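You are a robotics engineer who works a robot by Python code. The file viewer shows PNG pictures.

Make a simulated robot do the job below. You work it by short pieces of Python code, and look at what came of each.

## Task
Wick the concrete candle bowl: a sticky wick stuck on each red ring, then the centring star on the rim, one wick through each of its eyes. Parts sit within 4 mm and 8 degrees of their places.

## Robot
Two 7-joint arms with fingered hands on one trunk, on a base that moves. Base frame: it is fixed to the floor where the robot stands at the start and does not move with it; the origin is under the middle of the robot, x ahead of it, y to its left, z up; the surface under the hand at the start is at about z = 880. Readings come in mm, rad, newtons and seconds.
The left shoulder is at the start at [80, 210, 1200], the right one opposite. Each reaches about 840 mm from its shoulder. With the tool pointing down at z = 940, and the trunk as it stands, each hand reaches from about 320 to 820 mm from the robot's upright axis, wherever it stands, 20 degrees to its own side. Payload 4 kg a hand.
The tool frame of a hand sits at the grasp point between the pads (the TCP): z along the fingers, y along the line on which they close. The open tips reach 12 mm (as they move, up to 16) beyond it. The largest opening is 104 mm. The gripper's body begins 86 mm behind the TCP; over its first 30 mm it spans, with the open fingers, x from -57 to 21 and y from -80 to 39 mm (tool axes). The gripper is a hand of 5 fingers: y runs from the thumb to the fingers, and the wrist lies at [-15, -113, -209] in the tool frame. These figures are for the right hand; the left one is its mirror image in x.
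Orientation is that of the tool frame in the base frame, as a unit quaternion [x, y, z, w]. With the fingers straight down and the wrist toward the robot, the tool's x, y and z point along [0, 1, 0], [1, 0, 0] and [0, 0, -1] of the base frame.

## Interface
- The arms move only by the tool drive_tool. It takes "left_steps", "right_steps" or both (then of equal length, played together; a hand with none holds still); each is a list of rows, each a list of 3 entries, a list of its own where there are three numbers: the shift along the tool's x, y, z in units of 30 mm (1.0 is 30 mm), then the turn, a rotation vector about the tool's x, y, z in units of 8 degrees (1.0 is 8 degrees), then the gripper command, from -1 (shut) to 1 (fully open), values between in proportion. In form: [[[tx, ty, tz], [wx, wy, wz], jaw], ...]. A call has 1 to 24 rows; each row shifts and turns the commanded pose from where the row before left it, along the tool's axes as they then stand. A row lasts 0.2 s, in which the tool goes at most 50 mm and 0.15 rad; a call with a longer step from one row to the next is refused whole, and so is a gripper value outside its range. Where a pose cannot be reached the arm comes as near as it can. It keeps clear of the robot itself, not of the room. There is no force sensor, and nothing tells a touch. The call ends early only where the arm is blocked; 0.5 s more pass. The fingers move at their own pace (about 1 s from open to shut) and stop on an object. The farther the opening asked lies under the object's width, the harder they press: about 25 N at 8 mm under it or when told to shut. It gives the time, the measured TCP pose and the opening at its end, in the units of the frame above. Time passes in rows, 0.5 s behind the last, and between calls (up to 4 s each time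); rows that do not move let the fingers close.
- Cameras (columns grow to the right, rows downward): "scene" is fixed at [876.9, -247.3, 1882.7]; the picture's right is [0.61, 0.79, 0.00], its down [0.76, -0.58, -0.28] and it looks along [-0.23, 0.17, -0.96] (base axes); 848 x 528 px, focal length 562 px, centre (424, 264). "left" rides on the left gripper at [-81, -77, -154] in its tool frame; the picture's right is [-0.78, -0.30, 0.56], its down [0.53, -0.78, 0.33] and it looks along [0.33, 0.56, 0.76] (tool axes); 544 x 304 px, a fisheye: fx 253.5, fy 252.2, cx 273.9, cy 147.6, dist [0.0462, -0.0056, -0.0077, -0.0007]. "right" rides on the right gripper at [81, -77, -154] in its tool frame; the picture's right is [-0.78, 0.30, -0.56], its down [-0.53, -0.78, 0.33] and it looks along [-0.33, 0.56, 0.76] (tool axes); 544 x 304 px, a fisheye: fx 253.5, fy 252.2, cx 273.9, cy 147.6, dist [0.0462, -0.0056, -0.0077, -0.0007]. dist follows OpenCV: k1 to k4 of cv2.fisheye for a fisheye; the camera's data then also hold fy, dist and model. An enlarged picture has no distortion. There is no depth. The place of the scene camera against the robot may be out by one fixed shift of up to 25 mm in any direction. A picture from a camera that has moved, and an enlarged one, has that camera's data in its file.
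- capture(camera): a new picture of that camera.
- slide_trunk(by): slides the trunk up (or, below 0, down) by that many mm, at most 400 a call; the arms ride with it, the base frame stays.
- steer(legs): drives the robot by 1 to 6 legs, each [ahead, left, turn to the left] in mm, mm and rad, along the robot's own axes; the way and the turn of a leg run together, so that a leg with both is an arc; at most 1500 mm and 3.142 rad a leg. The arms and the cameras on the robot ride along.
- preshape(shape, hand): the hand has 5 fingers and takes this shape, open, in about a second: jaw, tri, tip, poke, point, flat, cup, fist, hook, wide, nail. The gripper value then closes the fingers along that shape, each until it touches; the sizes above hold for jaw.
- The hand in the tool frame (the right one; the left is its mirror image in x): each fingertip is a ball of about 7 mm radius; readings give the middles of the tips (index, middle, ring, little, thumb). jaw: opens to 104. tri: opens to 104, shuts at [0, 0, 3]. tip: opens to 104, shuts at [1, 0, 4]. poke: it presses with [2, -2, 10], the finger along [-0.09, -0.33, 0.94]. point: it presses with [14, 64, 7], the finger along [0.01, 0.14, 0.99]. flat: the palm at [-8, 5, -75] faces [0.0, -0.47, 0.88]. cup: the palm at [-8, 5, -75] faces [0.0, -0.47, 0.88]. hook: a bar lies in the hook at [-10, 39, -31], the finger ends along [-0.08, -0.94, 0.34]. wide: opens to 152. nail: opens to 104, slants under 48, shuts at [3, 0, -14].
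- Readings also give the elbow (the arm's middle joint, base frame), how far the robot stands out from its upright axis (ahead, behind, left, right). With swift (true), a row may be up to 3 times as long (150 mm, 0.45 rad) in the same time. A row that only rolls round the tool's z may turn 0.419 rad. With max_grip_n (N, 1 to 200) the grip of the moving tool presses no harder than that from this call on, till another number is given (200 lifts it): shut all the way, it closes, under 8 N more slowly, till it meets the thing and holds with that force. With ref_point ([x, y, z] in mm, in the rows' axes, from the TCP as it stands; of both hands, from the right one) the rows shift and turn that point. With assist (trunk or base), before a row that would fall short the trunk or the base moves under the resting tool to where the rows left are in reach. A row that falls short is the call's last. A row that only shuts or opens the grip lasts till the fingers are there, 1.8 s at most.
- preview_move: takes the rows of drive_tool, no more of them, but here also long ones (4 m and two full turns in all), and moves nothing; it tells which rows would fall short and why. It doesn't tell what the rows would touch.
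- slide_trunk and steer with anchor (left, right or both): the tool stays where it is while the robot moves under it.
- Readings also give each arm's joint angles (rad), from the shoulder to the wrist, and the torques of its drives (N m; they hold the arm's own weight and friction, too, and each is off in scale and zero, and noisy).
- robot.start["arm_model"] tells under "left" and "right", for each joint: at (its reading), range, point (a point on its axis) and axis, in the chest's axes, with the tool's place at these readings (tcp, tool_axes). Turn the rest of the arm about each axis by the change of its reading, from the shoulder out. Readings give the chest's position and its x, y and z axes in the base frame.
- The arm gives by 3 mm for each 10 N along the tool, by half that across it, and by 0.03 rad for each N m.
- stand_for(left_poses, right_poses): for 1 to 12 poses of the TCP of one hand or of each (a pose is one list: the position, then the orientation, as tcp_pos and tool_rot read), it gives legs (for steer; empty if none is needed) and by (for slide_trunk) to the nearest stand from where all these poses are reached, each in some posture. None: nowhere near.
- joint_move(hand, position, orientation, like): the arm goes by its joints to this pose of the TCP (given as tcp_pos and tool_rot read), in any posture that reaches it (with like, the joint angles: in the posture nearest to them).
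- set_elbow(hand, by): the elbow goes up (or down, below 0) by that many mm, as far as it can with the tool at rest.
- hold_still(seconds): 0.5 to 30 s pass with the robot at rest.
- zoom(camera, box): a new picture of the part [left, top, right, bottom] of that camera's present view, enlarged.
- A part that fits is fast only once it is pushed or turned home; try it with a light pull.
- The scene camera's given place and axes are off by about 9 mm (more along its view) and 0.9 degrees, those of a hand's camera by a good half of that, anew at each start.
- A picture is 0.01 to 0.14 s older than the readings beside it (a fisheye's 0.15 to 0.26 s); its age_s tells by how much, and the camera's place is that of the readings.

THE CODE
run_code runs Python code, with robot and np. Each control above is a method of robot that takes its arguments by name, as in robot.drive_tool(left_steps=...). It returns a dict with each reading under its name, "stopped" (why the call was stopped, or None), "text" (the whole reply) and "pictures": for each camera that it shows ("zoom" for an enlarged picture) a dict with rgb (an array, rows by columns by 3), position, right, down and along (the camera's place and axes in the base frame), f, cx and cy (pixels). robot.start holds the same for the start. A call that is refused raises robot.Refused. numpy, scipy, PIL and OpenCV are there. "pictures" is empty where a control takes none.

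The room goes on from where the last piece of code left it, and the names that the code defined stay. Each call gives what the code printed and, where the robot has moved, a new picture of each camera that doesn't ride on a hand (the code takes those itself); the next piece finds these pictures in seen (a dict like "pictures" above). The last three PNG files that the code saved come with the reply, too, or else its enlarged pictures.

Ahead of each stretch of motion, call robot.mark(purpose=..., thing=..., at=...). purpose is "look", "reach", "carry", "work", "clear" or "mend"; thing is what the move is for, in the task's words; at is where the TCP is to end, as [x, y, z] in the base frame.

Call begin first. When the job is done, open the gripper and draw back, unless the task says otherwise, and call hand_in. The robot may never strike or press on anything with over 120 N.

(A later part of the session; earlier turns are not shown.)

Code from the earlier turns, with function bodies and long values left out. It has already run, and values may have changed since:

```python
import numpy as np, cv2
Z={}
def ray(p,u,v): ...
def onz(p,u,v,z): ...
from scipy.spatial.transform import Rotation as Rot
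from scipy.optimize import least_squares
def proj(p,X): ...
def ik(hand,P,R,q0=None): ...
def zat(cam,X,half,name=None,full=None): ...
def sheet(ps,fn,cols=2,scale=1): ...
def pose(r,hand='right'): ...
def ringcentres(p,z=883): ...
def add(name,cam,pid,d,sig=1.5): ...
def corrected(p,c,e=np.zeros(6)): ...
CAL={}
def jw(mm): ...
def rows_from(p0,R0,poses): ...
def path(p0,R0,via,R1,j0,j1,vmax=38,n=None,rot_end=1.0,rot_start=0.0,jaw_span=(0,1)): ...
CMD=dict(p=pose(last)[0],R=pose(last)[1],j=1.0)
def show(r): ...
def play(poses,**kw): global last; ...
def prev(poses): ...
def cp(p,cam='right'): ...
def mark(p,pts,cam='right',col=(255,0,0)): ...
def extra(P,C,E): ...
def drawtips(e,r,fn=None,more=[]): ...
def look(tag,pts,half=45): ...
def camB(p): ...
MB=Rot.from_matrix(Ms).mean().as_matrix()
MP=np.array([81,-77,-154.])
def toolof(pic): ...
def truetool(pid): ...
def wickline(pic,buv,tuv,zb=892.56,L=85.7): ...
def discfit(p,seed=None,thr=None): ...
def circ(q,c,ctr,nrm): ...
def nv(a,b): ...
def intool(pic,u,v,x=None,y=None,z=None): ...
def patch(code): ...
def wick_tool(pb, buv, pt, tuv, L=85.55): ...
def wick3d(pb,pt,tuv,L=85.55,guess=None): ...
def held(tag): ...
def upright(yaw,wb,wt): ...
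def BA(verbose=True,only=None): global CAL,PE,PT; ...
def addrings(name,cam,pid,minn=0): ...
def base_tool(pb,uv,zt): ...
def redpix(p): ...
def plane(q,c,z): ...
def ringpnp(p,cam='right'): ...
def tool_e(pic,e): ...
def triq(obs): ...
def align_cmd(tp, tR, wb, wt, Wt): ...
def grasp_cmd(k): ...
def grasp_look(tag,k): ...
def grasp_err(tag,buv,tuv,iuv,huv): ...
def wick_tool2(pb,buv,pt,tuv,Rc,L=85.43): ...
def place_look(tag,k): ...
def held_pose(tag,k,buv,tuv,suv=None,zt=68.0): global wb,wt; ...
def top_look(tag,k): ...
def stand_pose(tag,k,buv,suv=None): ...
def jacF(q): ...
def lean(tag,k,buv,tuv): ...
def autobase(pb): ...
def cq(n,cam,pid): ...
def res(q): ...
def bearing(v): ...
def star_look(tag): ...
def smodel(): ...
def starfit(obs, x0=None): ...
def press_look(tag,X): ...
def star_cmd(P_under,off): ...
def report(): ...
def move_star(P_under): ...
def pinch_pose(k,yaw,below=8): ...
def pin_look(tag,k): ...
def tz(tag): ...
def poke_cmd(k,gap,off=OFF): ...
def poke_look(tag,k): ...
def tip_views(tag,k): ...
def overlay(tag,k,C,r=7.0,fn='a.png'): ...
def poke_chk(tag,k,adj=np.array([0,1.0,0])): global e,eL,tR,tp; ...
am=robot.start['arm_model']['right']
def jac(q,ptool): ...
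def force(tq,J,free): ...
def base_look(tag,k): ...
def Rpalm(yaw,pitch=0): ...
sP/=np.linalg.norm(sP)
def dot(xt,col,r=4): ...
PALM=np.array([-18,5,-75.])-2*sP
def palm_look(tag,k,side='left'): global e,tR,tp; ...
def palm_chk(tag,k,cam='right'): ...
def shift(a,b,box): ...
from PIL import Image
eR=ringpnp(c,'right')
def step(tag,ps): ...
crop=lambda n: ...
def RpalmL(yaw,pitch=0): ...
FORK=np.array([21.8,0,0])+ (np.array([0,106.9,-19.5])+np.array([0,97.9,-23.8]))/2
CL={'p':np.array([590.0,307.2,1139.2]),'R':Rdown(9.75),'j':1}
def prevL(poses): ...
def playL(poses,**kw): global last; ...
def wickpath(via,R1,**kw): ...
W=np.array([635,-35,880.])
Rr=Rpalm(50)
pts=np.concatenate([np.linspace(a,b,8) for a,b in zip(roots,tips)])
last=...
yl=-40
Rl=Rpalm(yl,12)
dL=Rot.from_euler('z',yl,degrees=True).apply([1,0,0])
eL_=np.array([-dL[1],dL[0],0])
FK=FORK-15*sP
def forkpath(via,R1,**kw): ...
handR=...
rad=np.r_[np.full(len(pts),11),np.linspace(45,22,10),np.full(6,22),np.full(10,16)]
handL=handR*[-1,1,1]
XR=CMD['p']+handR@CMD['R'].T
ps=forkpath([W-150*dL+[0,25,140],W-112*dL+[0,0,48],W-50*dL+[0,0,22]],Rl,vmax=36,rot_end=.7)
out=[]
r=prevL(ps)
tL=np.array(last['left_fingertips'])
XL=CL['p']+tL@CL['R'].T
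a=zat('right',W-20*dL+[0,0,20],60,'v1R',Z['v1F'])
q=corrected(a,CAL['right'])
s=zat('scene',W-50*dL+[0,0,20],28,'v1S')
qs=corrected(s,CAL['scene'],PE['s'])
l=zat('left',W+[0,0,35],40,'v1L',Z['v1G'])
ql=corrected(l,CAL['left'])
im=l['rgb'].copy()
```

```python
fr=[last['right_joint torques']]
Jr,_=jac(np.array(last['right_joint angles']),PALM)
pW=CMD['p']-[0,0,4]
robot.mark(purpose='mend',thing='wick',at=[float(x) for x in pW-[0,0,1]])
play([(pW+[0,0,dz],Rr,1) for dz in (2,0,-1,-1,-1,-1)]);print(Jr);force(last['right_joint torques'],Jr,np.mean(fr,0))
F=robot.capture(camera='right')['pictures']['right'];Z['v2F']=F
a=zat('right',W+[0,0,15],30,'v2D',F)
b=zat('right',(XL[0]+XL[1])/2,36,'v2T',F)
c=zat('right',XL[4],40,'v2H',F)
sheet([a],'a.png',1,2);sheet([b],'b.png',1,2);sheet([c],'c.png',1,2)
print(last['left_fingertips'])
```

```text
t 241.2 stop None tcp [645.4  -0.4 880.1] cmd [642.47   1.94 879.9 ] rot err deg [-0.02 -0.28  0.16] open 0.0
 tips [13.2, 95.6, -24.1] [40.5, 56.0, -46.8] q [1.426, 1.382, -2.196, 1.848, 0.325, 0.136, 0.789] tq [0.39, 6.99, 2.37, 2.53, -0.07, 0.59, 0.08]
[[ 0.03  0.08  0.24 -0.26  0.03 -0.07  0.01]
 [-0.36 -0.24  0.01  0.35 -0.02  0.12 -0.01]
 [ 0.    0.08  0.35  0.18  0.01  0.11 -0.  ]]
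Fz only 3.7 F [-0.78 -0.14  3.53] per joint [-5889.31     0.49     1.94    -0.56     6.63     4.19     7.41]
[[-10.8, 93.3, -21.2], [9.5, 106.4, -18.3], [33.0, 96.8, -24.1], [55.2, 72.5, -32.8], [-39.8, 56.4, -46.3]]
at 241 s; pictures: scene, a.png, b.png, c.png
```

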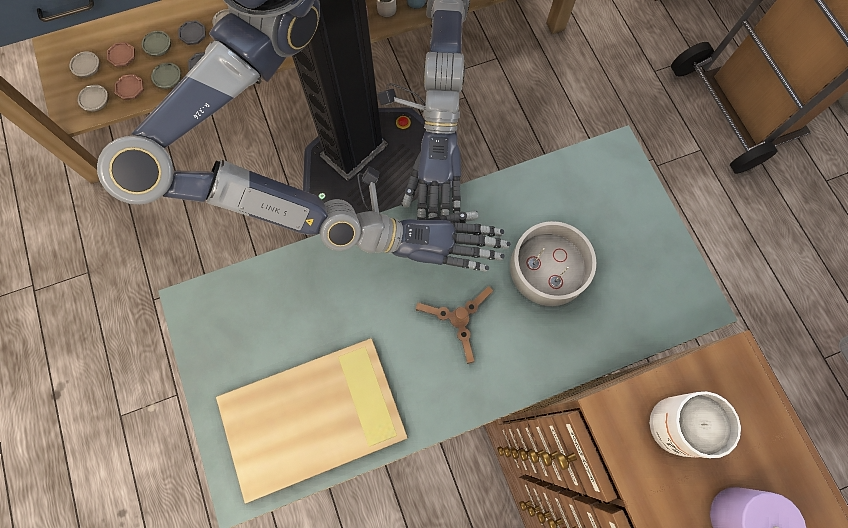

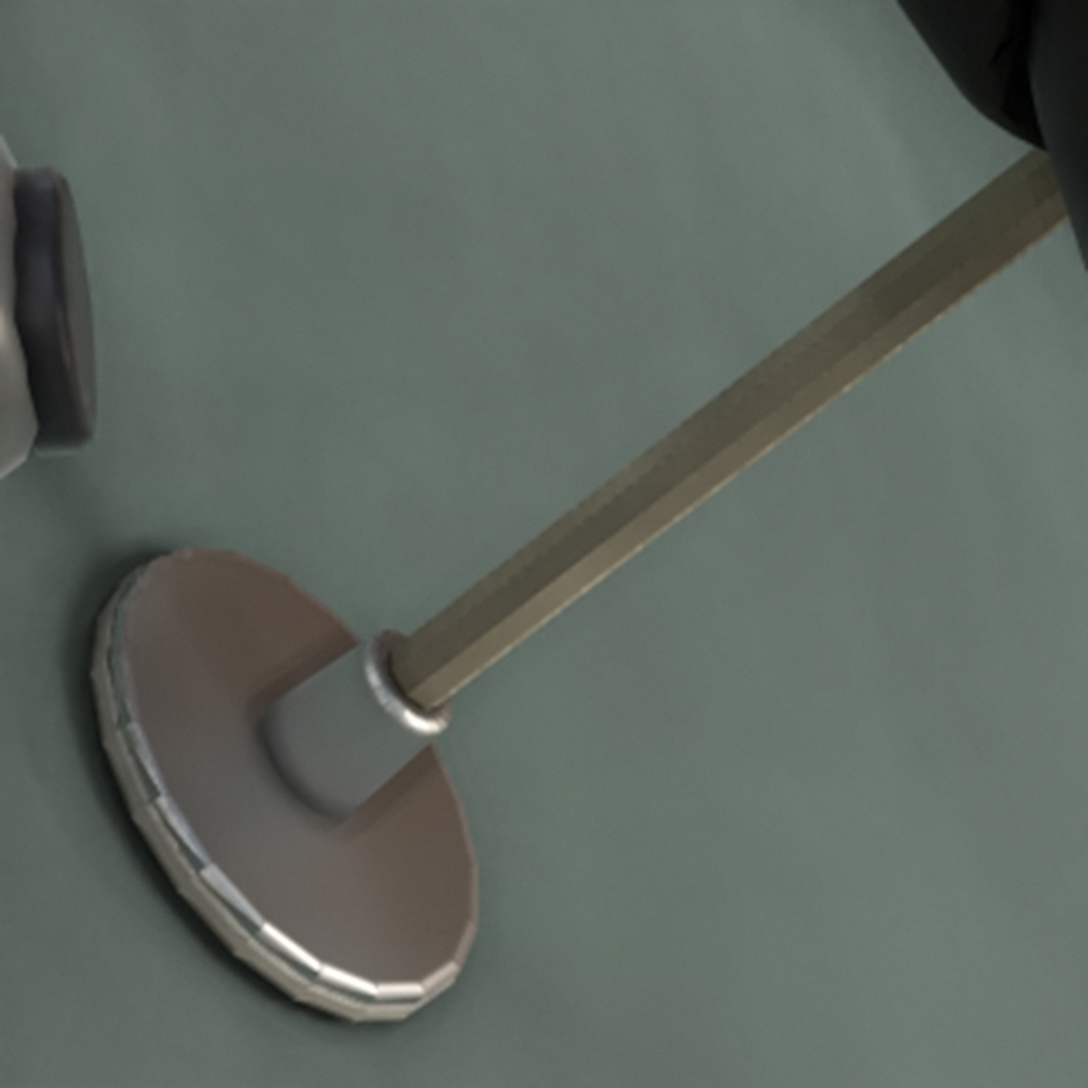

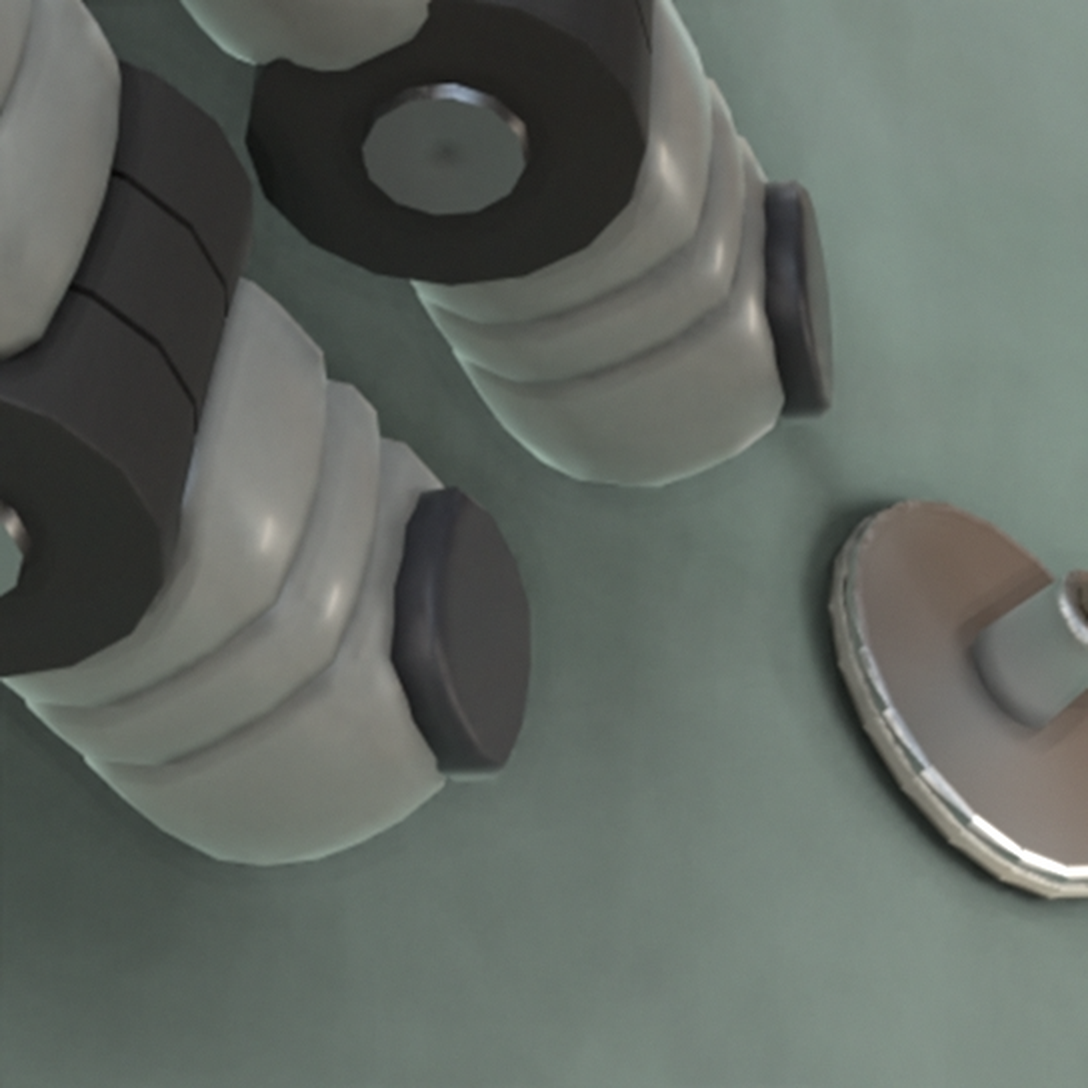

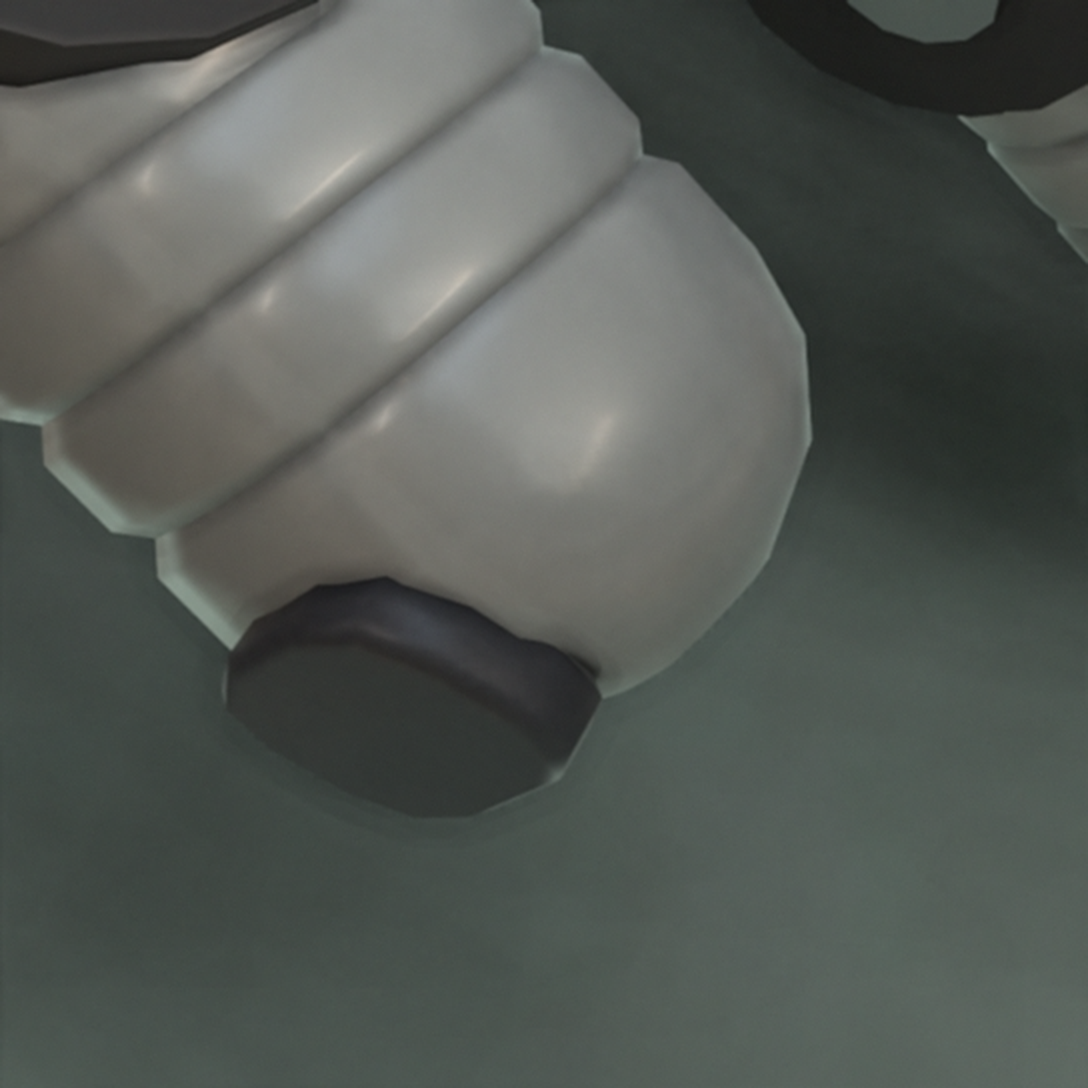

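```python
def campose(pic,cam,p,R):
    # picture with its camera re-hung on a noise-free tool pose
    M=MB if cam=='right' else np.diag([-1,1,1])@MB@np.diag([-1,1,1]); P=MP if cam=='right' else MP*[-1,1,1]
    return M,P
def rehang(z,full,cam,p,R):
    M,P=campose(z,cam,p,R);B=camB(full);tR=Rot.from_matrix(B@M.T).as_matrix();tp=full['position']-tR@P
    dR=R@tR.T;q=dict(z);q['position']=p+dR@(np.array(z['position'])-tp)
    for k in ('right','down','along'): q[k]=dR@np.array(z[k])
    return corrected(q,CAL[cam])
Rr_t=Rot.from_rotvec(np.radians([0,-.15,.12])).as_matrix()@Rr
pr_t=CMD['p']+[0.9,-0.6,2.0]
qD,qT,qH=[rehang(Z[n],Z['v2F'],'right',pr_t,Rr_t) for n in ('v2D','v2T','v2H')]
disc=np.array([(230,552),(290,577),(357,638),(430,748),(458,800),(475,860),(478,915),(462,965),(425,995),(378,997),(318,980),(260,935),(200,870),(155,795),(120,715),(110,640),(130,580)])/2
for zt in (880.5,882,883.5):
    X=np.array([onz(qD,u,v,zt) for u,v in disc]);s=least_squares(lambda x:np.linalg.norm(X[:,:2]-x[:2],axis=1)-x[2],[635,-35,10]);print(zt,s.x,s.fun.std())
# same disc size on wick C in the earlier picture
qC=corrected(Z['n0r'],CAL['right'],eR)
dc=np.array([(660,618),(715,630),(770,670),(815,715),(875,800),(900,870),(902,930),(880,968),(840,982),(790,972),(735,935),(680,865),(635,790),(610,720),(612,660)])/2
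X=np.array([onz(qC,u,v,893.9) for u,v in dc]);s=least_squares(lambda x:np.linalg.norm(X[:,:2]-x[:2],axis=1)-x[2],[804,106,10]);print('C',s.x,s.fun.std())
sil={0:(qT,[(85,755),(150,822),(215,857),(270,864),(330,855),(385,825),(445,782)]),1:(qT,[(470,378),(520,445),(580,478),(625,486),(665,484),(730,455),(778,422)]),4:(qH,[(755,245),(805,335),(811,438),(768,558),(675,658),(605,697)])}
qS=corrected(Z['v1S'],CAL['scene'],PE['s'])
silS=[(170,140),(180,178),(205,200),(232,207),(268,195),(292,160)]
def rd(q,u,v,X):
    o_,d_=ray(q,u,v);w=X-o_;return np.linalg.norm(w-(w@d_)*d_)
def f(x):
    r=[]
    for k,(q,P) in sil.items(): r+=[(rd(q,u/2,v/2,XL[k]+x[:3])-x[3 if k<4 else 4])/0.4 for u,v in P]
    r+=[(rd(qS,u/1.6,v/1.6,XL[4]+x[:3]+x[5:8])-x[4])/0.4 for u,v in silS]
    return np.r_[r,(x[3]-7)/.5,(x[4]-8)/1,x[5:8]/1.5]
s=least_squares(f,[0,0,0,7,8,0,0,0]);print(s.x,np.round(s.fun,1));dLt=s.x[:3]
```

```text
880.5 [637.59 -37.47   9.87] 0.27075063748947853
882 [635.48 -37.74   9.73] 0.26685918589357427
883.5 [633.36 -38.01   9.59] 0.26296773429795356
C [802.14 107.95  10.09] 0.26019614530216867
[-4.48  1.7   4.22  6.93  8.23  2.54 -0.96 -1.2 ] [ 2.1  1.5  1.6  1.4  1.1  0.6  1.  -0.2 -1.3 -1.9 -2.  -1.9 -1.7 -0.3 -0.2  0.3  0.6  0.7  0.4 -0.1 -1.3 -0.1  0.4  0.7  0.  -1.2 -0.1  0.2  1.7 -0.6 -0.8]
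at 241 s; pictures: none, as the robot has not moved
```

```python
amL=robot.start['arm_model']['left']
def jacL(q,ptool):
    global am
    keep=am;am=amL
    try: return jac(q,ptool)
    finally: am=keep
MID=(tL[0]+tL[1])/2
cl=XL[1]-XL[0];ch=np.r_[cl[:2],0];ch/=np.linalg.norm(ch);nL=np.array([ch[1],-ch[0],0])
ax=np.cross(cl/np.linalg.norm(cl),ch);Rl2=Rot.from_rotvec(ax).as_matrix()@Rl
print('n',nL,'tips',(tL-MID)@Rl2.T)
Wk=np.array([636,-37.6,880]);dLxy=np.array([-2.5,1.0,0])
def midpath(via,R1,**kw):
    x0=CL['p']+CL['R']@MID
    return [(P-R@MID,R,j) for P,R,j in path(x0,CL['R'],via,R1,1,1,**kw)]
M0=Wk-17*nL-dLxy
ps=midpath([M0-10*nL+[0,0,14],M0+[0,0,10]],Rl2,n=7)
r=prevL(ps)
X=ps[-1][0]+handL@Rl2.T;XR=CMD['p']+handR@CMD['R'].T;print((np.linalg.norm(X[:,None]-XR[None],axis=2)-rad[:,None]-rad[None]).min())
robot.mark(purpose='mend',thing='wick',at=[float(x) for x in M0+[0,0,5]-Rl2@MID])
playL(ps+[ps[-1]]*3)
JL,_=jacL(np.array(last['left_joint angles']),MID);print(JL);fL=[last['left_joint torques']]
def mid(X): return (np.array(X)-Rl2@MID,Rl2,1)
for z in (7.5,5):
    playL([mid(M0+[0,0,z])]*3);force(last['left_joint torques'],JL,np.mean(fL,0));print(last['left_fingertips'][:3])
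    F=robot.capture(camera='right')['pictures']['right'];Z['v3F%g'%z]=F;zat('right',Wk+[-8,6,10],48,'v3T%g'%z,F)
sheet([Z['v3T7.5'],Z['v3T5']],'a.png',2,1.6)
```

```text
n [ 0.29 -0.96  0.  ] tips [[-11.66  -3.47  -0.  ]
 [ 11.66   3.47   0.  ]
 [ 18.56  28.47   2.43]
 [ 13.15  62.04   3.9 ]
 [-62.3    1.72  15.53]]
7 every row is in reach
left fingertips at the last pose, as now bent (base frame): [[619.0, -25.0, 890.0], [643.0, -17.0, 891.0], [650.0, 7.0, 893.0], [645.0, 40.0, 895.0], [569.0, -20.0, 907.0]]
11.17130989418932
t 243.4 stop None Ltcp [560.4  38.2 845. ] cmd [563.24  35.88 845.07] rot err [-0.06 -0.02 -0.11] q [-1.443, 0.218, 0.721, 1.731, 0.044, -1.0, -0.195] tq [0.09, 6.43, -0.64, 6.51, 0.37, 1.09, -0.07] elbow [203.9, 296.9, 903.6]
[[ 0.37  0.09  0.29  0.05 -0.12  0.14  0.04]
 [ 0.43 -0.3   0.4   0.05 -0.16 -0.03  0.04]
 [ 0.    0.48 -0.07  0.52  0.06  0.25  0.01]]
t 244.1 stop None Ltcp [561.1  37.8 843.3] cmd [563.24  35.88 842.57] rot err [-0.06 -0.02 -0.11] q [-1.442, 0.216, 0.719, 1.726, 0.045, -0.995, -0.194] tq [-0.17, 6.31, -0.62, 6.79, 0.33, 1.0, -0.06] elbow [203.9, 296.9, 903.6]
Fz only 0.3 F [ 1.08 -1.08 -0.39] per joint [580.61   0.25   0.31  -0.54   0.64   0.36  -0.94]
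[[-10.8, 93.3, -21.2], [9.5, 106.4, -18.3], [33.0, 96.8, -24.1]]
t 245.2 stop None Ltcp [561.   37.5 839.8] cmd [563.24  35.88 840.07] rot err [-0.06 -0.02 -0.11] q [-1.443, 0.211, 0.719, 1.721, 0.047, -0.984, -0.194] tq [-0.18, 6.94, -0.96, 6.66, 0.27, 0.91, -0.07] elbow [201.3, 296.6, 902.9]
Fz only 0.7 F [ 0.7  -0.76  0.17] per joint [602.94  -1.07  -4.92  -0.29   1.6    0.73  -0.  ]
[[-11.3, 95.2, -21.8], [10.3, 105.6, -19.5], [33.0, 96.8, -24.1]]
at 245 s; pictures: scene, a.png
```

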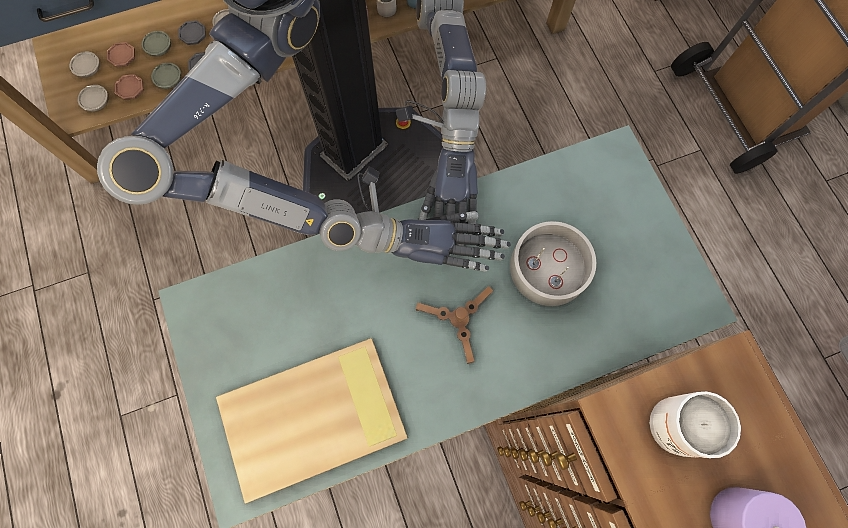

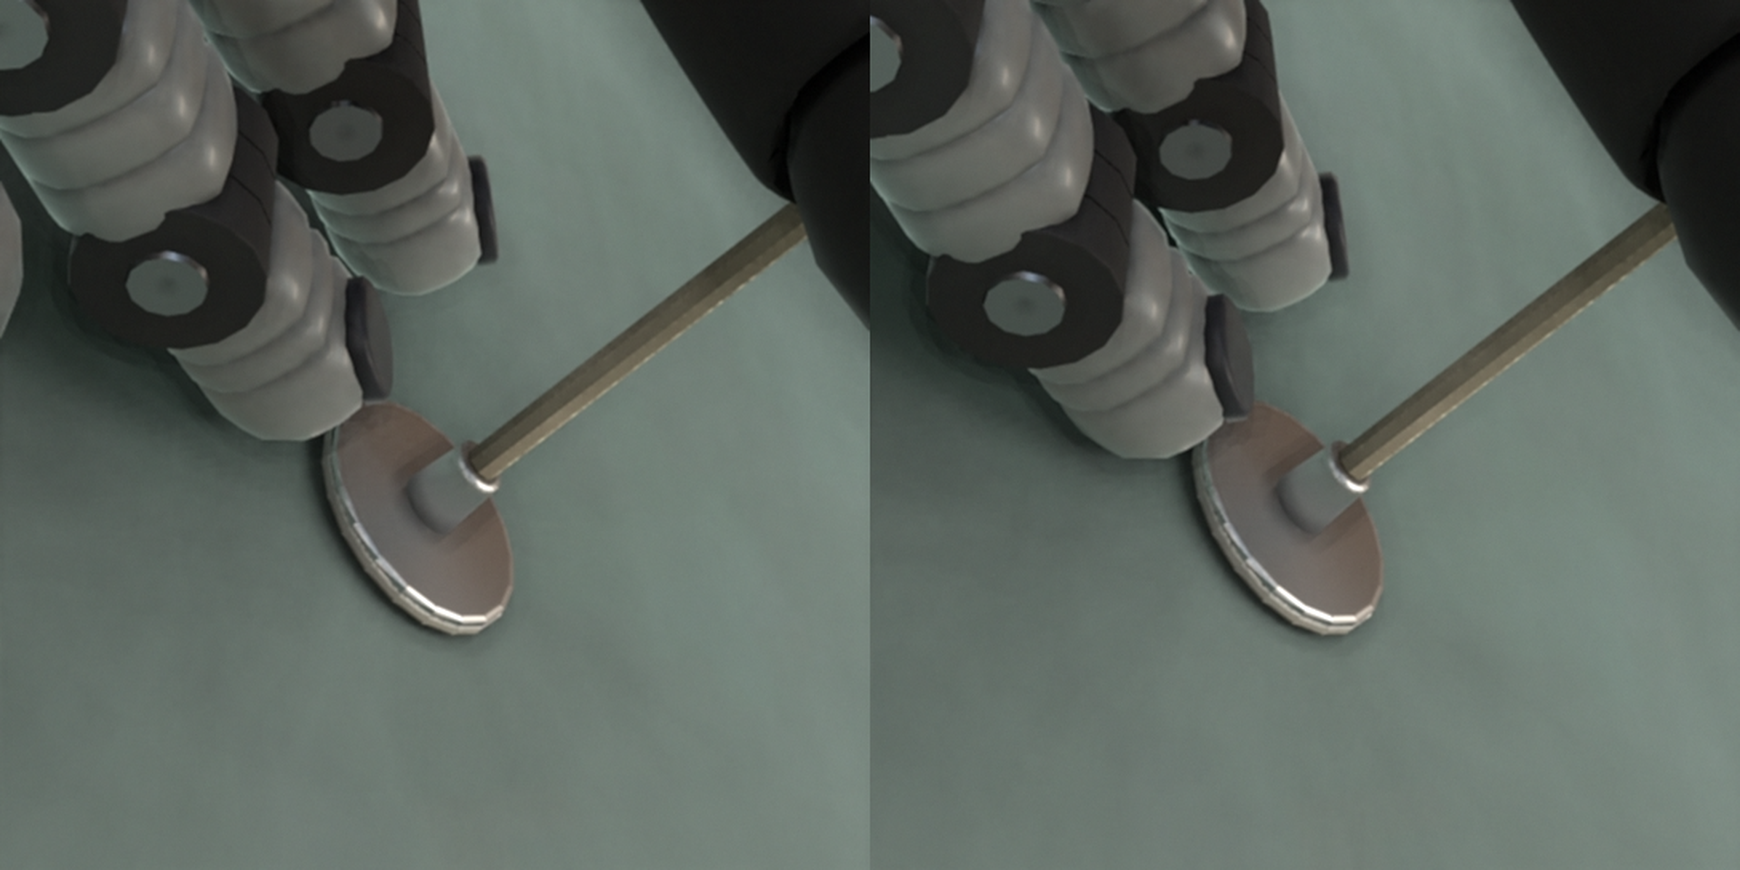

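```python
fL=[[0.09,6.43,-0.64,6.51,0.37,1.09,-0.07],[-0.17,6.31,-0.62,6.79,0.33,1.0,-0.06]]
for z in (3,):
    playL([mid(M0+[0,0,z])]*4);force(last['left_joint torques'],JL,np.mean(fL,0));print(last['left_fingertips'][:3])
    F=robot.capture(camera='right')['pictures']['right'];Z['v3F%g'%z]=F;zat('right',Wk+[-8,6,10],48,'v3T%g'%z,F)
def trk(a,b,c,h=22):
    A=Z[a]['rgb'].astype(np.float32).mean(2);B=Z[b]['rgb'].astype(np.float32).mean(2);x,y=c
    T=A[y-h:y+h,x-h:x+h];Sx=B[y-h-25:y+h+25,x-h-25:x+h+25];r=cv2.matchTemplate(cv2.resize(Sx,None,fx=4,fy=4,interpolation=cv2.INTER_CUBIC),cv2.resize(T,None,fx=4,fy=4,interpolation=cv2.INTER_CUBIC),cv2.TM_CCOEFF_NORMED);_,m,_,l=cv2.minMaxLoc(r)
    return (l[0]/4-25,l[1]/4-25,round(m,2))
for nm,c in dict(idxDIP=(104,178),idxnail=(230,225),midDIP=(216,81),midnail=(300,140),collar=(295,298)).items():
    print(nm,trk('v3T7.5','v3T5',c),trk('v3T7.5','v3T3',c))
sheet([Z['v3T5'],Z['v3T3']],'a.png',2,1.6)
```

```text
t 246.5 stop None Ltcp [561.3  38.1 839.5] cmd [563.24  35.88 838.07] rot err [-0.21 -0.24 -0.21] q [-1.443, 0.206, 0.719, 1.716, 0.051, -0.974, -0.194] tq [0.08, 5.59, -0.82, 5.8, 0.19, 0.66, -0.08] elbow [204.1, 297.7, 903.2]
Fz only 1.6 F [-0.41  0.14  1.81] per joint [-267.97    1.64   -2.92    1.62    2.56    1.56    1.41]
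[[-11.7, 94.7, -22.9], [10.8, 106.5, -20.5], [33.0, 96.8, -24.1]]
idxDIP (-8.0, 12.5, 0.99) (-9.25, 19.75, 0.99)
idxnail (-6.25, 11.25, 0.99) (-6.25, 16.25, 0.97)
midDIP (-12.5, 11.75, 0.99) (-12.5, 14.75, 0.99)
midnail (-12.25, 10.25, 0.99) (-10.5, 11.25, 0.99)
collar (0.0, 0.0, 1.0) (0.5, 0.0, 0.99)
at 246 s; pictures: scene, a.png
```

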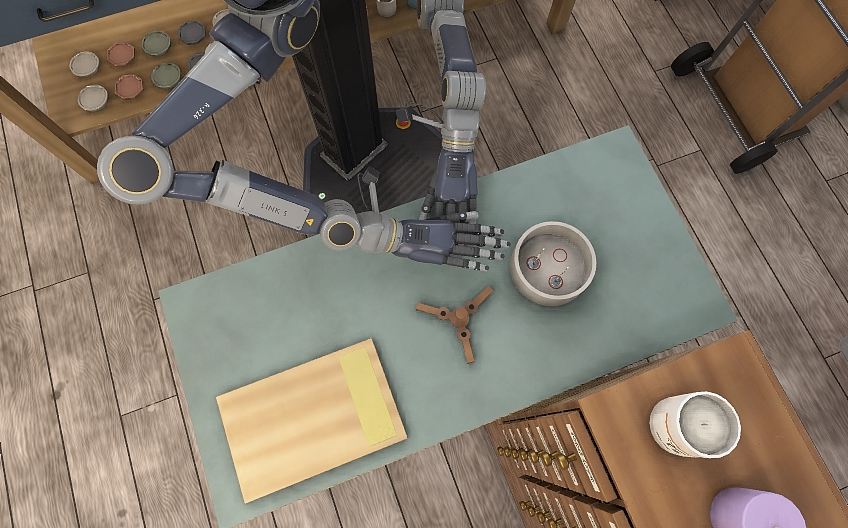

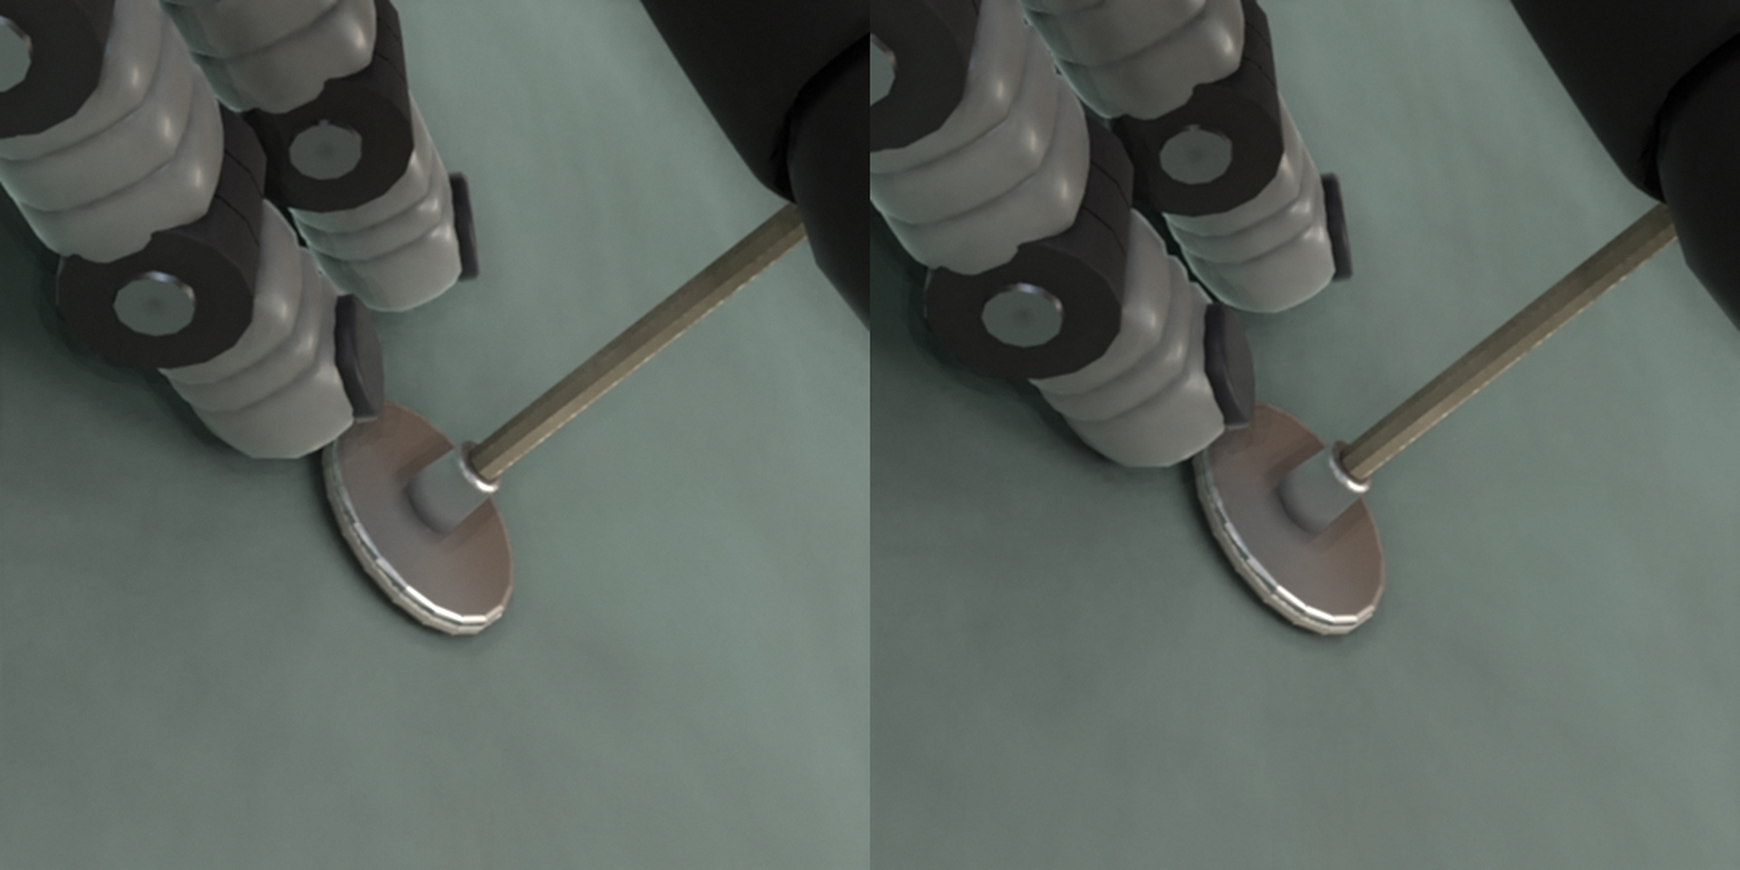

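```python
q3=rehang(Z['v3T3'],Z['v3F3'],'right',pr_t,Rr_t)
si={0:[(1060,415),(1090,445),(1125,463),(1160,467),(1195,450),(1222,430)],1:[(1195,272),(1220,297),(1250,310),(1275,312),(1305,300),(1332,280)]}
for zt in (878,880,882):
    X=np.array([onz(qD,u,v,zt+2) for u,v in disc]);c_=least_squares(lambda x:np.linalg.norm(X[:,:2]-x[:2],axis=1)-x[2],[635,-35,10]).x
    out=[]
    for k in (0,1):
        s=least_squares(lambda x:[rd(q3,(u-870)/1.6,v/1.6,np.r_[x,zt+7])-7 for u,v in si[k]],(CL['p']+Rl2@tL[k])[:2]+[-2,3]);out.append(s.x)
        print(zt,k,s.x,np.round(s.fun,1),'cmd',(CL['p']+Rl2@tL[k]),'rel n,c',(s.x-c_[:2])@nL[:2],(s.x-c_[:2])@ch[:2])
    print(' disc',c_,'sep',np.linalg.norm(out[0]-out[1]))
G=robot.capture(camera='left')['pictures']['left'];Z['v3G']=G
l=zat('left',Wk+[0,0,25],36,'v3L',G);ql=rehang(l,G,'left',CL['p']+[0,0,2],Rl2);im=l['rgb'].copy()
for x,y in proj(ql,CL['p']+[0,0,2]+tL@Rl2.T): cv2.circle(im,(int(x),int(y)),3,(255,0,0),-1)
for x,y in proj(ql,np.array([Wk-dLxy+[0,0,z-2] for z in range(0,90,10)])): cv2.circle(im,(int(x),int(y)),2,(0,0,255),-1)
sheet([im],'c.png',1,1.6)
```

```text
878 0 [622.65 -24.32] [ 0.4 -0.2 -0.2  0.  -0.1  0.4] cmd [621.99 -25.78 883.  ] rel n,c -16.979479787770245 -11.270449727031421
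878 1 [649.02 -15.07] [ 0.3 -0.  -0.1 -0.1 -0.1  0.3] cmd [645.31 -18.83 883.  ] rel n,c -18.31465165429086 16.64240268542751
 disc [638.3  -37.38   9.92] sep 27.944767197328066
880 0 [620.16 -24.81] [ 0.4 -0.2 -0.2  0.  -0.1  0.3] cmd [621.99 -25.78 883.  ] rel n,c -16.77072597083457 -10.989159916391264
880 1 [646.01 -15.73] [ 0.2 -0.  -0.1 -0.  -0.1  0.3] cmd [645.31 -18.83 883.  ] rel n,c -18.081162534216055 16.38219838634162
 disc [635.48 -37.74   9.73] sep 27.402709707677296
882 0 [617.66 -25.29] [ 0.3 -0.1 -0.1  0.1 -0.1  0.3] cmd [621.99 -25.78 883.  ] rel n,c -16.561618996857227 -10.708347381170267
882 1 [643.01 -16.4 ] [ 0.2 -0.  -0.1 -0.  -0.1  0.2] cmd [645.31 -18.83 883.  ] rel n,c -17.847430080436915 16.121365950797685
 disc [632.66 -38.1    9.54] sep 26.860506838446575
at 246 s; pictures: c.png
```

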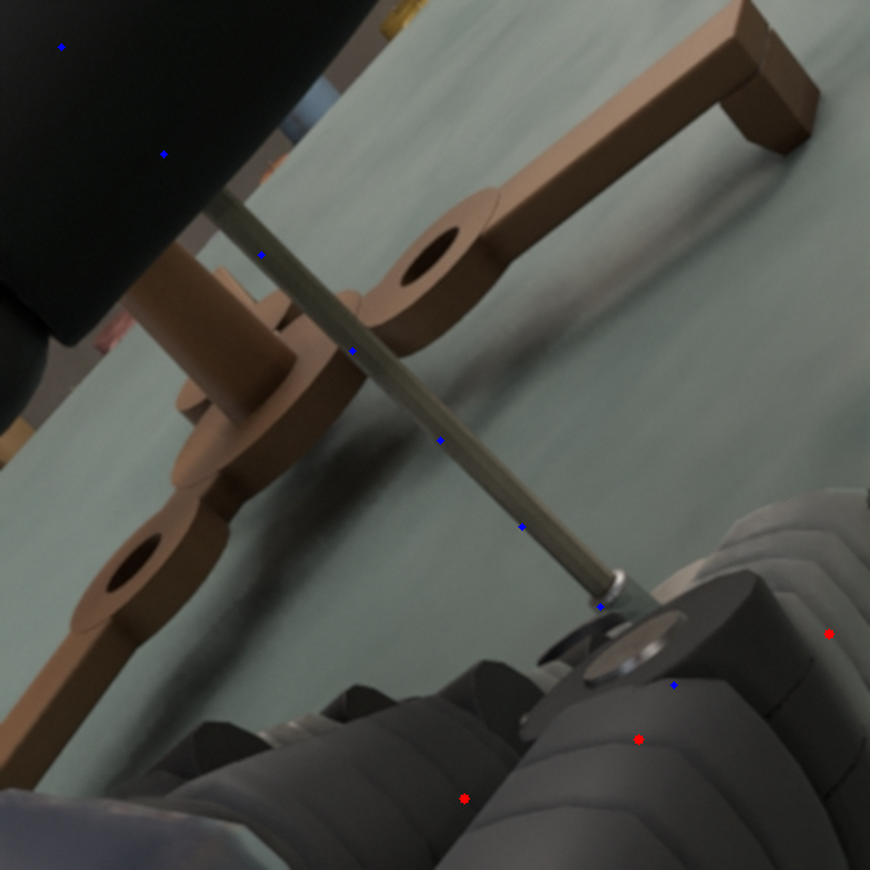

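```python
M1=M0+18.2*nL-2.0*ch
ps=[mid(M0+[0,0,7]),mid(M0-1.2*ch+1*nL+[0,0,9.5]),mid(M0-2*ch+5*nL+[0,0,9.7]),mid(M0-2*ch+10*nL+[0,0,9.7]),mid(M0-2*ch+15*nL+[0,0,9.5]),mid(M1+[0,0,8.5]),mid(M1+[0,0,7.8])]
robot.mark(purpose='mend',thing='wick',at=[float(x) for x in ps[-1][0]])
playL(ps+[ps[-1]]*3);force(last['left_joint torques'],JL,np.mean(fL,0));print(last['left_fingertips'][:3])
def forklook(tag):
    F=robot.capture(camera='right')['pictures']['right'];Z[tag+'F']=F;a=zat('right',Wk+[-8,6,10],48,tag+'T',F)
    G=robot.capture(camera='left')['pictures']['left'];Z[tag+'G']=G;b=zat('left',Wk+[0,0,30],40,tag+'L',G)
    sheet([a,b],'a.png',2,1.6)
forklook('v4')
print('collar',trk('v3T3','v4T',(330,270),14))
```

```text
t 248.6 stop None Ltcp [563.7  18.9 843.7] cmd [566.52  17.86 842.87] rot err [-0.    0.13 -0.12] q [-1.442, 0.265, 0.698, 1.677, -0.002, -0.986, -0.175] tq [-0.09, 7.0, -1.13, 6.71, 0.34, 1.02, -0.1] elbow [208.8, 280.2, 908.9]
Fz only 0.0 F [-0.09  0.29  0.16] per joint [111.66  -1.32  -7.68  -0.11   0.16   0.1    3.29]
[[-12.2, 95.2, -24.3], [11.1, 106.6, -19.5], [33.0, 96.8, -24.1]]
collar (22.5, -17.5, 0.93)
at 249 s; pictures: scene, a.png
```

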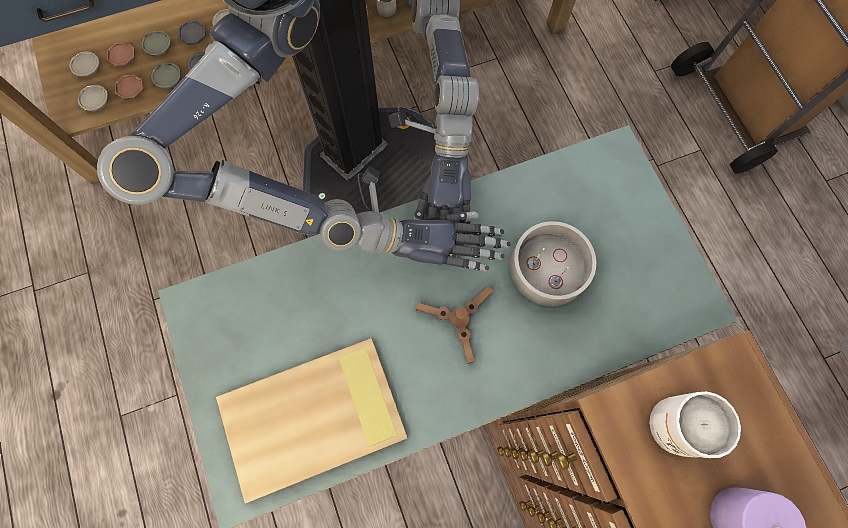

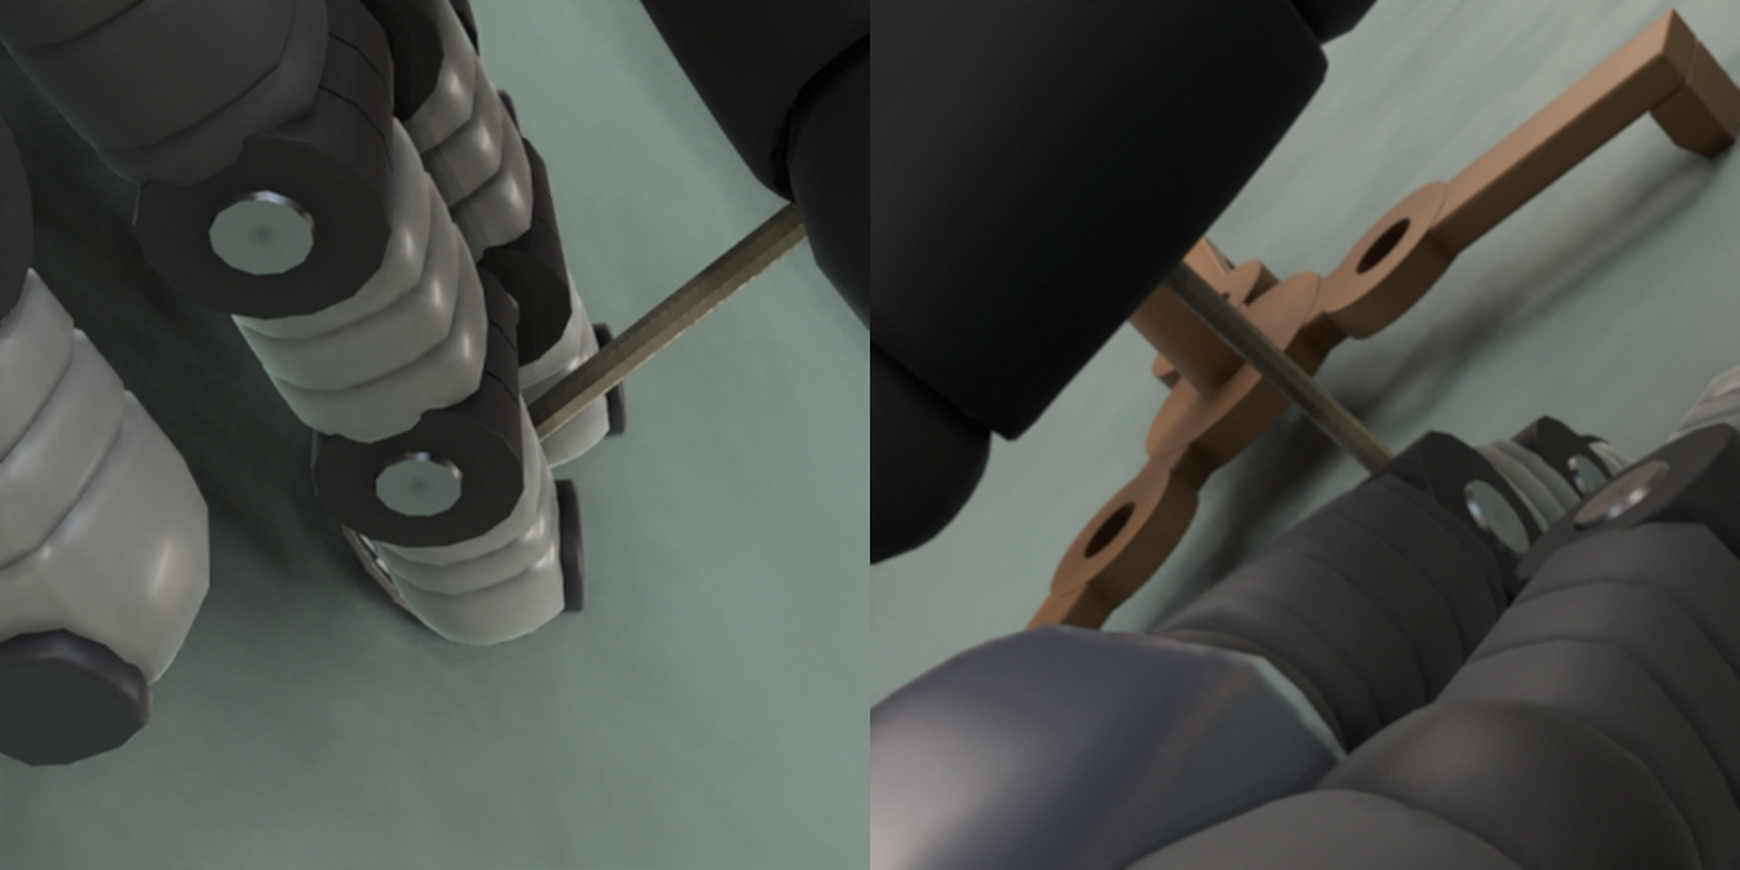

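```python
q4=rehang(Z['v4T'],Z['v4F'],'right',pr_t,Rr_t)
si={0:[(400,597),(425,625),(460,642),(490,645),(530,631),(563,610)],1:[(555,467),(585,452),(608,435)]}
for k in (0,1):
    s=least_squares(lambda x:[rd(q4,u/1.6,v/1.6,np.r_[x,889.3])-7 for u,v in si[k]]+list((x-(CL['p']+Rl2@tL[k])[:2]-[(-1.8,1),(0.7,3.1)][k])*0.03),(CL['p']+Rl2@tL[k])[:2]+[-2,3])
    print(k,s.x,np.round(s.fun,1),'rel n,c',(s.x-[635.48,-37.74])@nL[:2],(s.x-[635.48,-37.74])@ch[:2])
fL.append(last['left_joint torques'])
robot.mark(purpose='mend',thing='wick',at=[float(x) for x in mid(M1+[0,0,1])[0]])
playL([mid(M1+[0,0,z]) for z in (6,3.5,1,1,1,1)]);force(last['left_joint torques'],JL,np.mean(fL,0));print(last['left_fingertips'][:3])
force(last['right_joint torques'],Jr,np.mean(fr,0))
forklook('v5')
sheet([Z['v4T'],Z['v5T']],'b.png',2,1.6)
```

```text
0 [628.98 -43.41] [ 0.3  0.1 -0.1 -0.2 -0.2  0.5  0.2 -0. ] rel n,c 3.5737386455609745 -7.849941732421413
1 [650.04 -33.26] [ 0.1 -0.2  0.1  0.   0. ] rel n,c -0.14048105771545683 15.236305265730705
t 250.3 stop None Ltcp [564.8  19.7 838.4] cmd [566.52  17.86 836.07] rot err [-0.43 -0.32 -0.06] q [-1.443, 0.251, 0.698, 1.665, 0.007, -0.953, -0.171] tq [-0.62, 5.89, -0.61, 5.24, 0.23, 0.34, -0.12] elbow [206.8, 285.3, 905.2]
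Fz only 2.7 F [0.04 0.41 2.82] per joint [1257.99    1.45    2.87    2.73    1.87    2.82    4.08]
[[-12.2, 97.5, -25.0], [11.4, 106.5, -20.8], [33.0, 98.0, -24.3]]
Fz only 3.3 F [-0.82  0.17  2.86] per joint [-60365.4       6.29      1.4      -0.84      2.95      3.84     11.11]
at 250 s; pictures: scene, a.png, b.png
```

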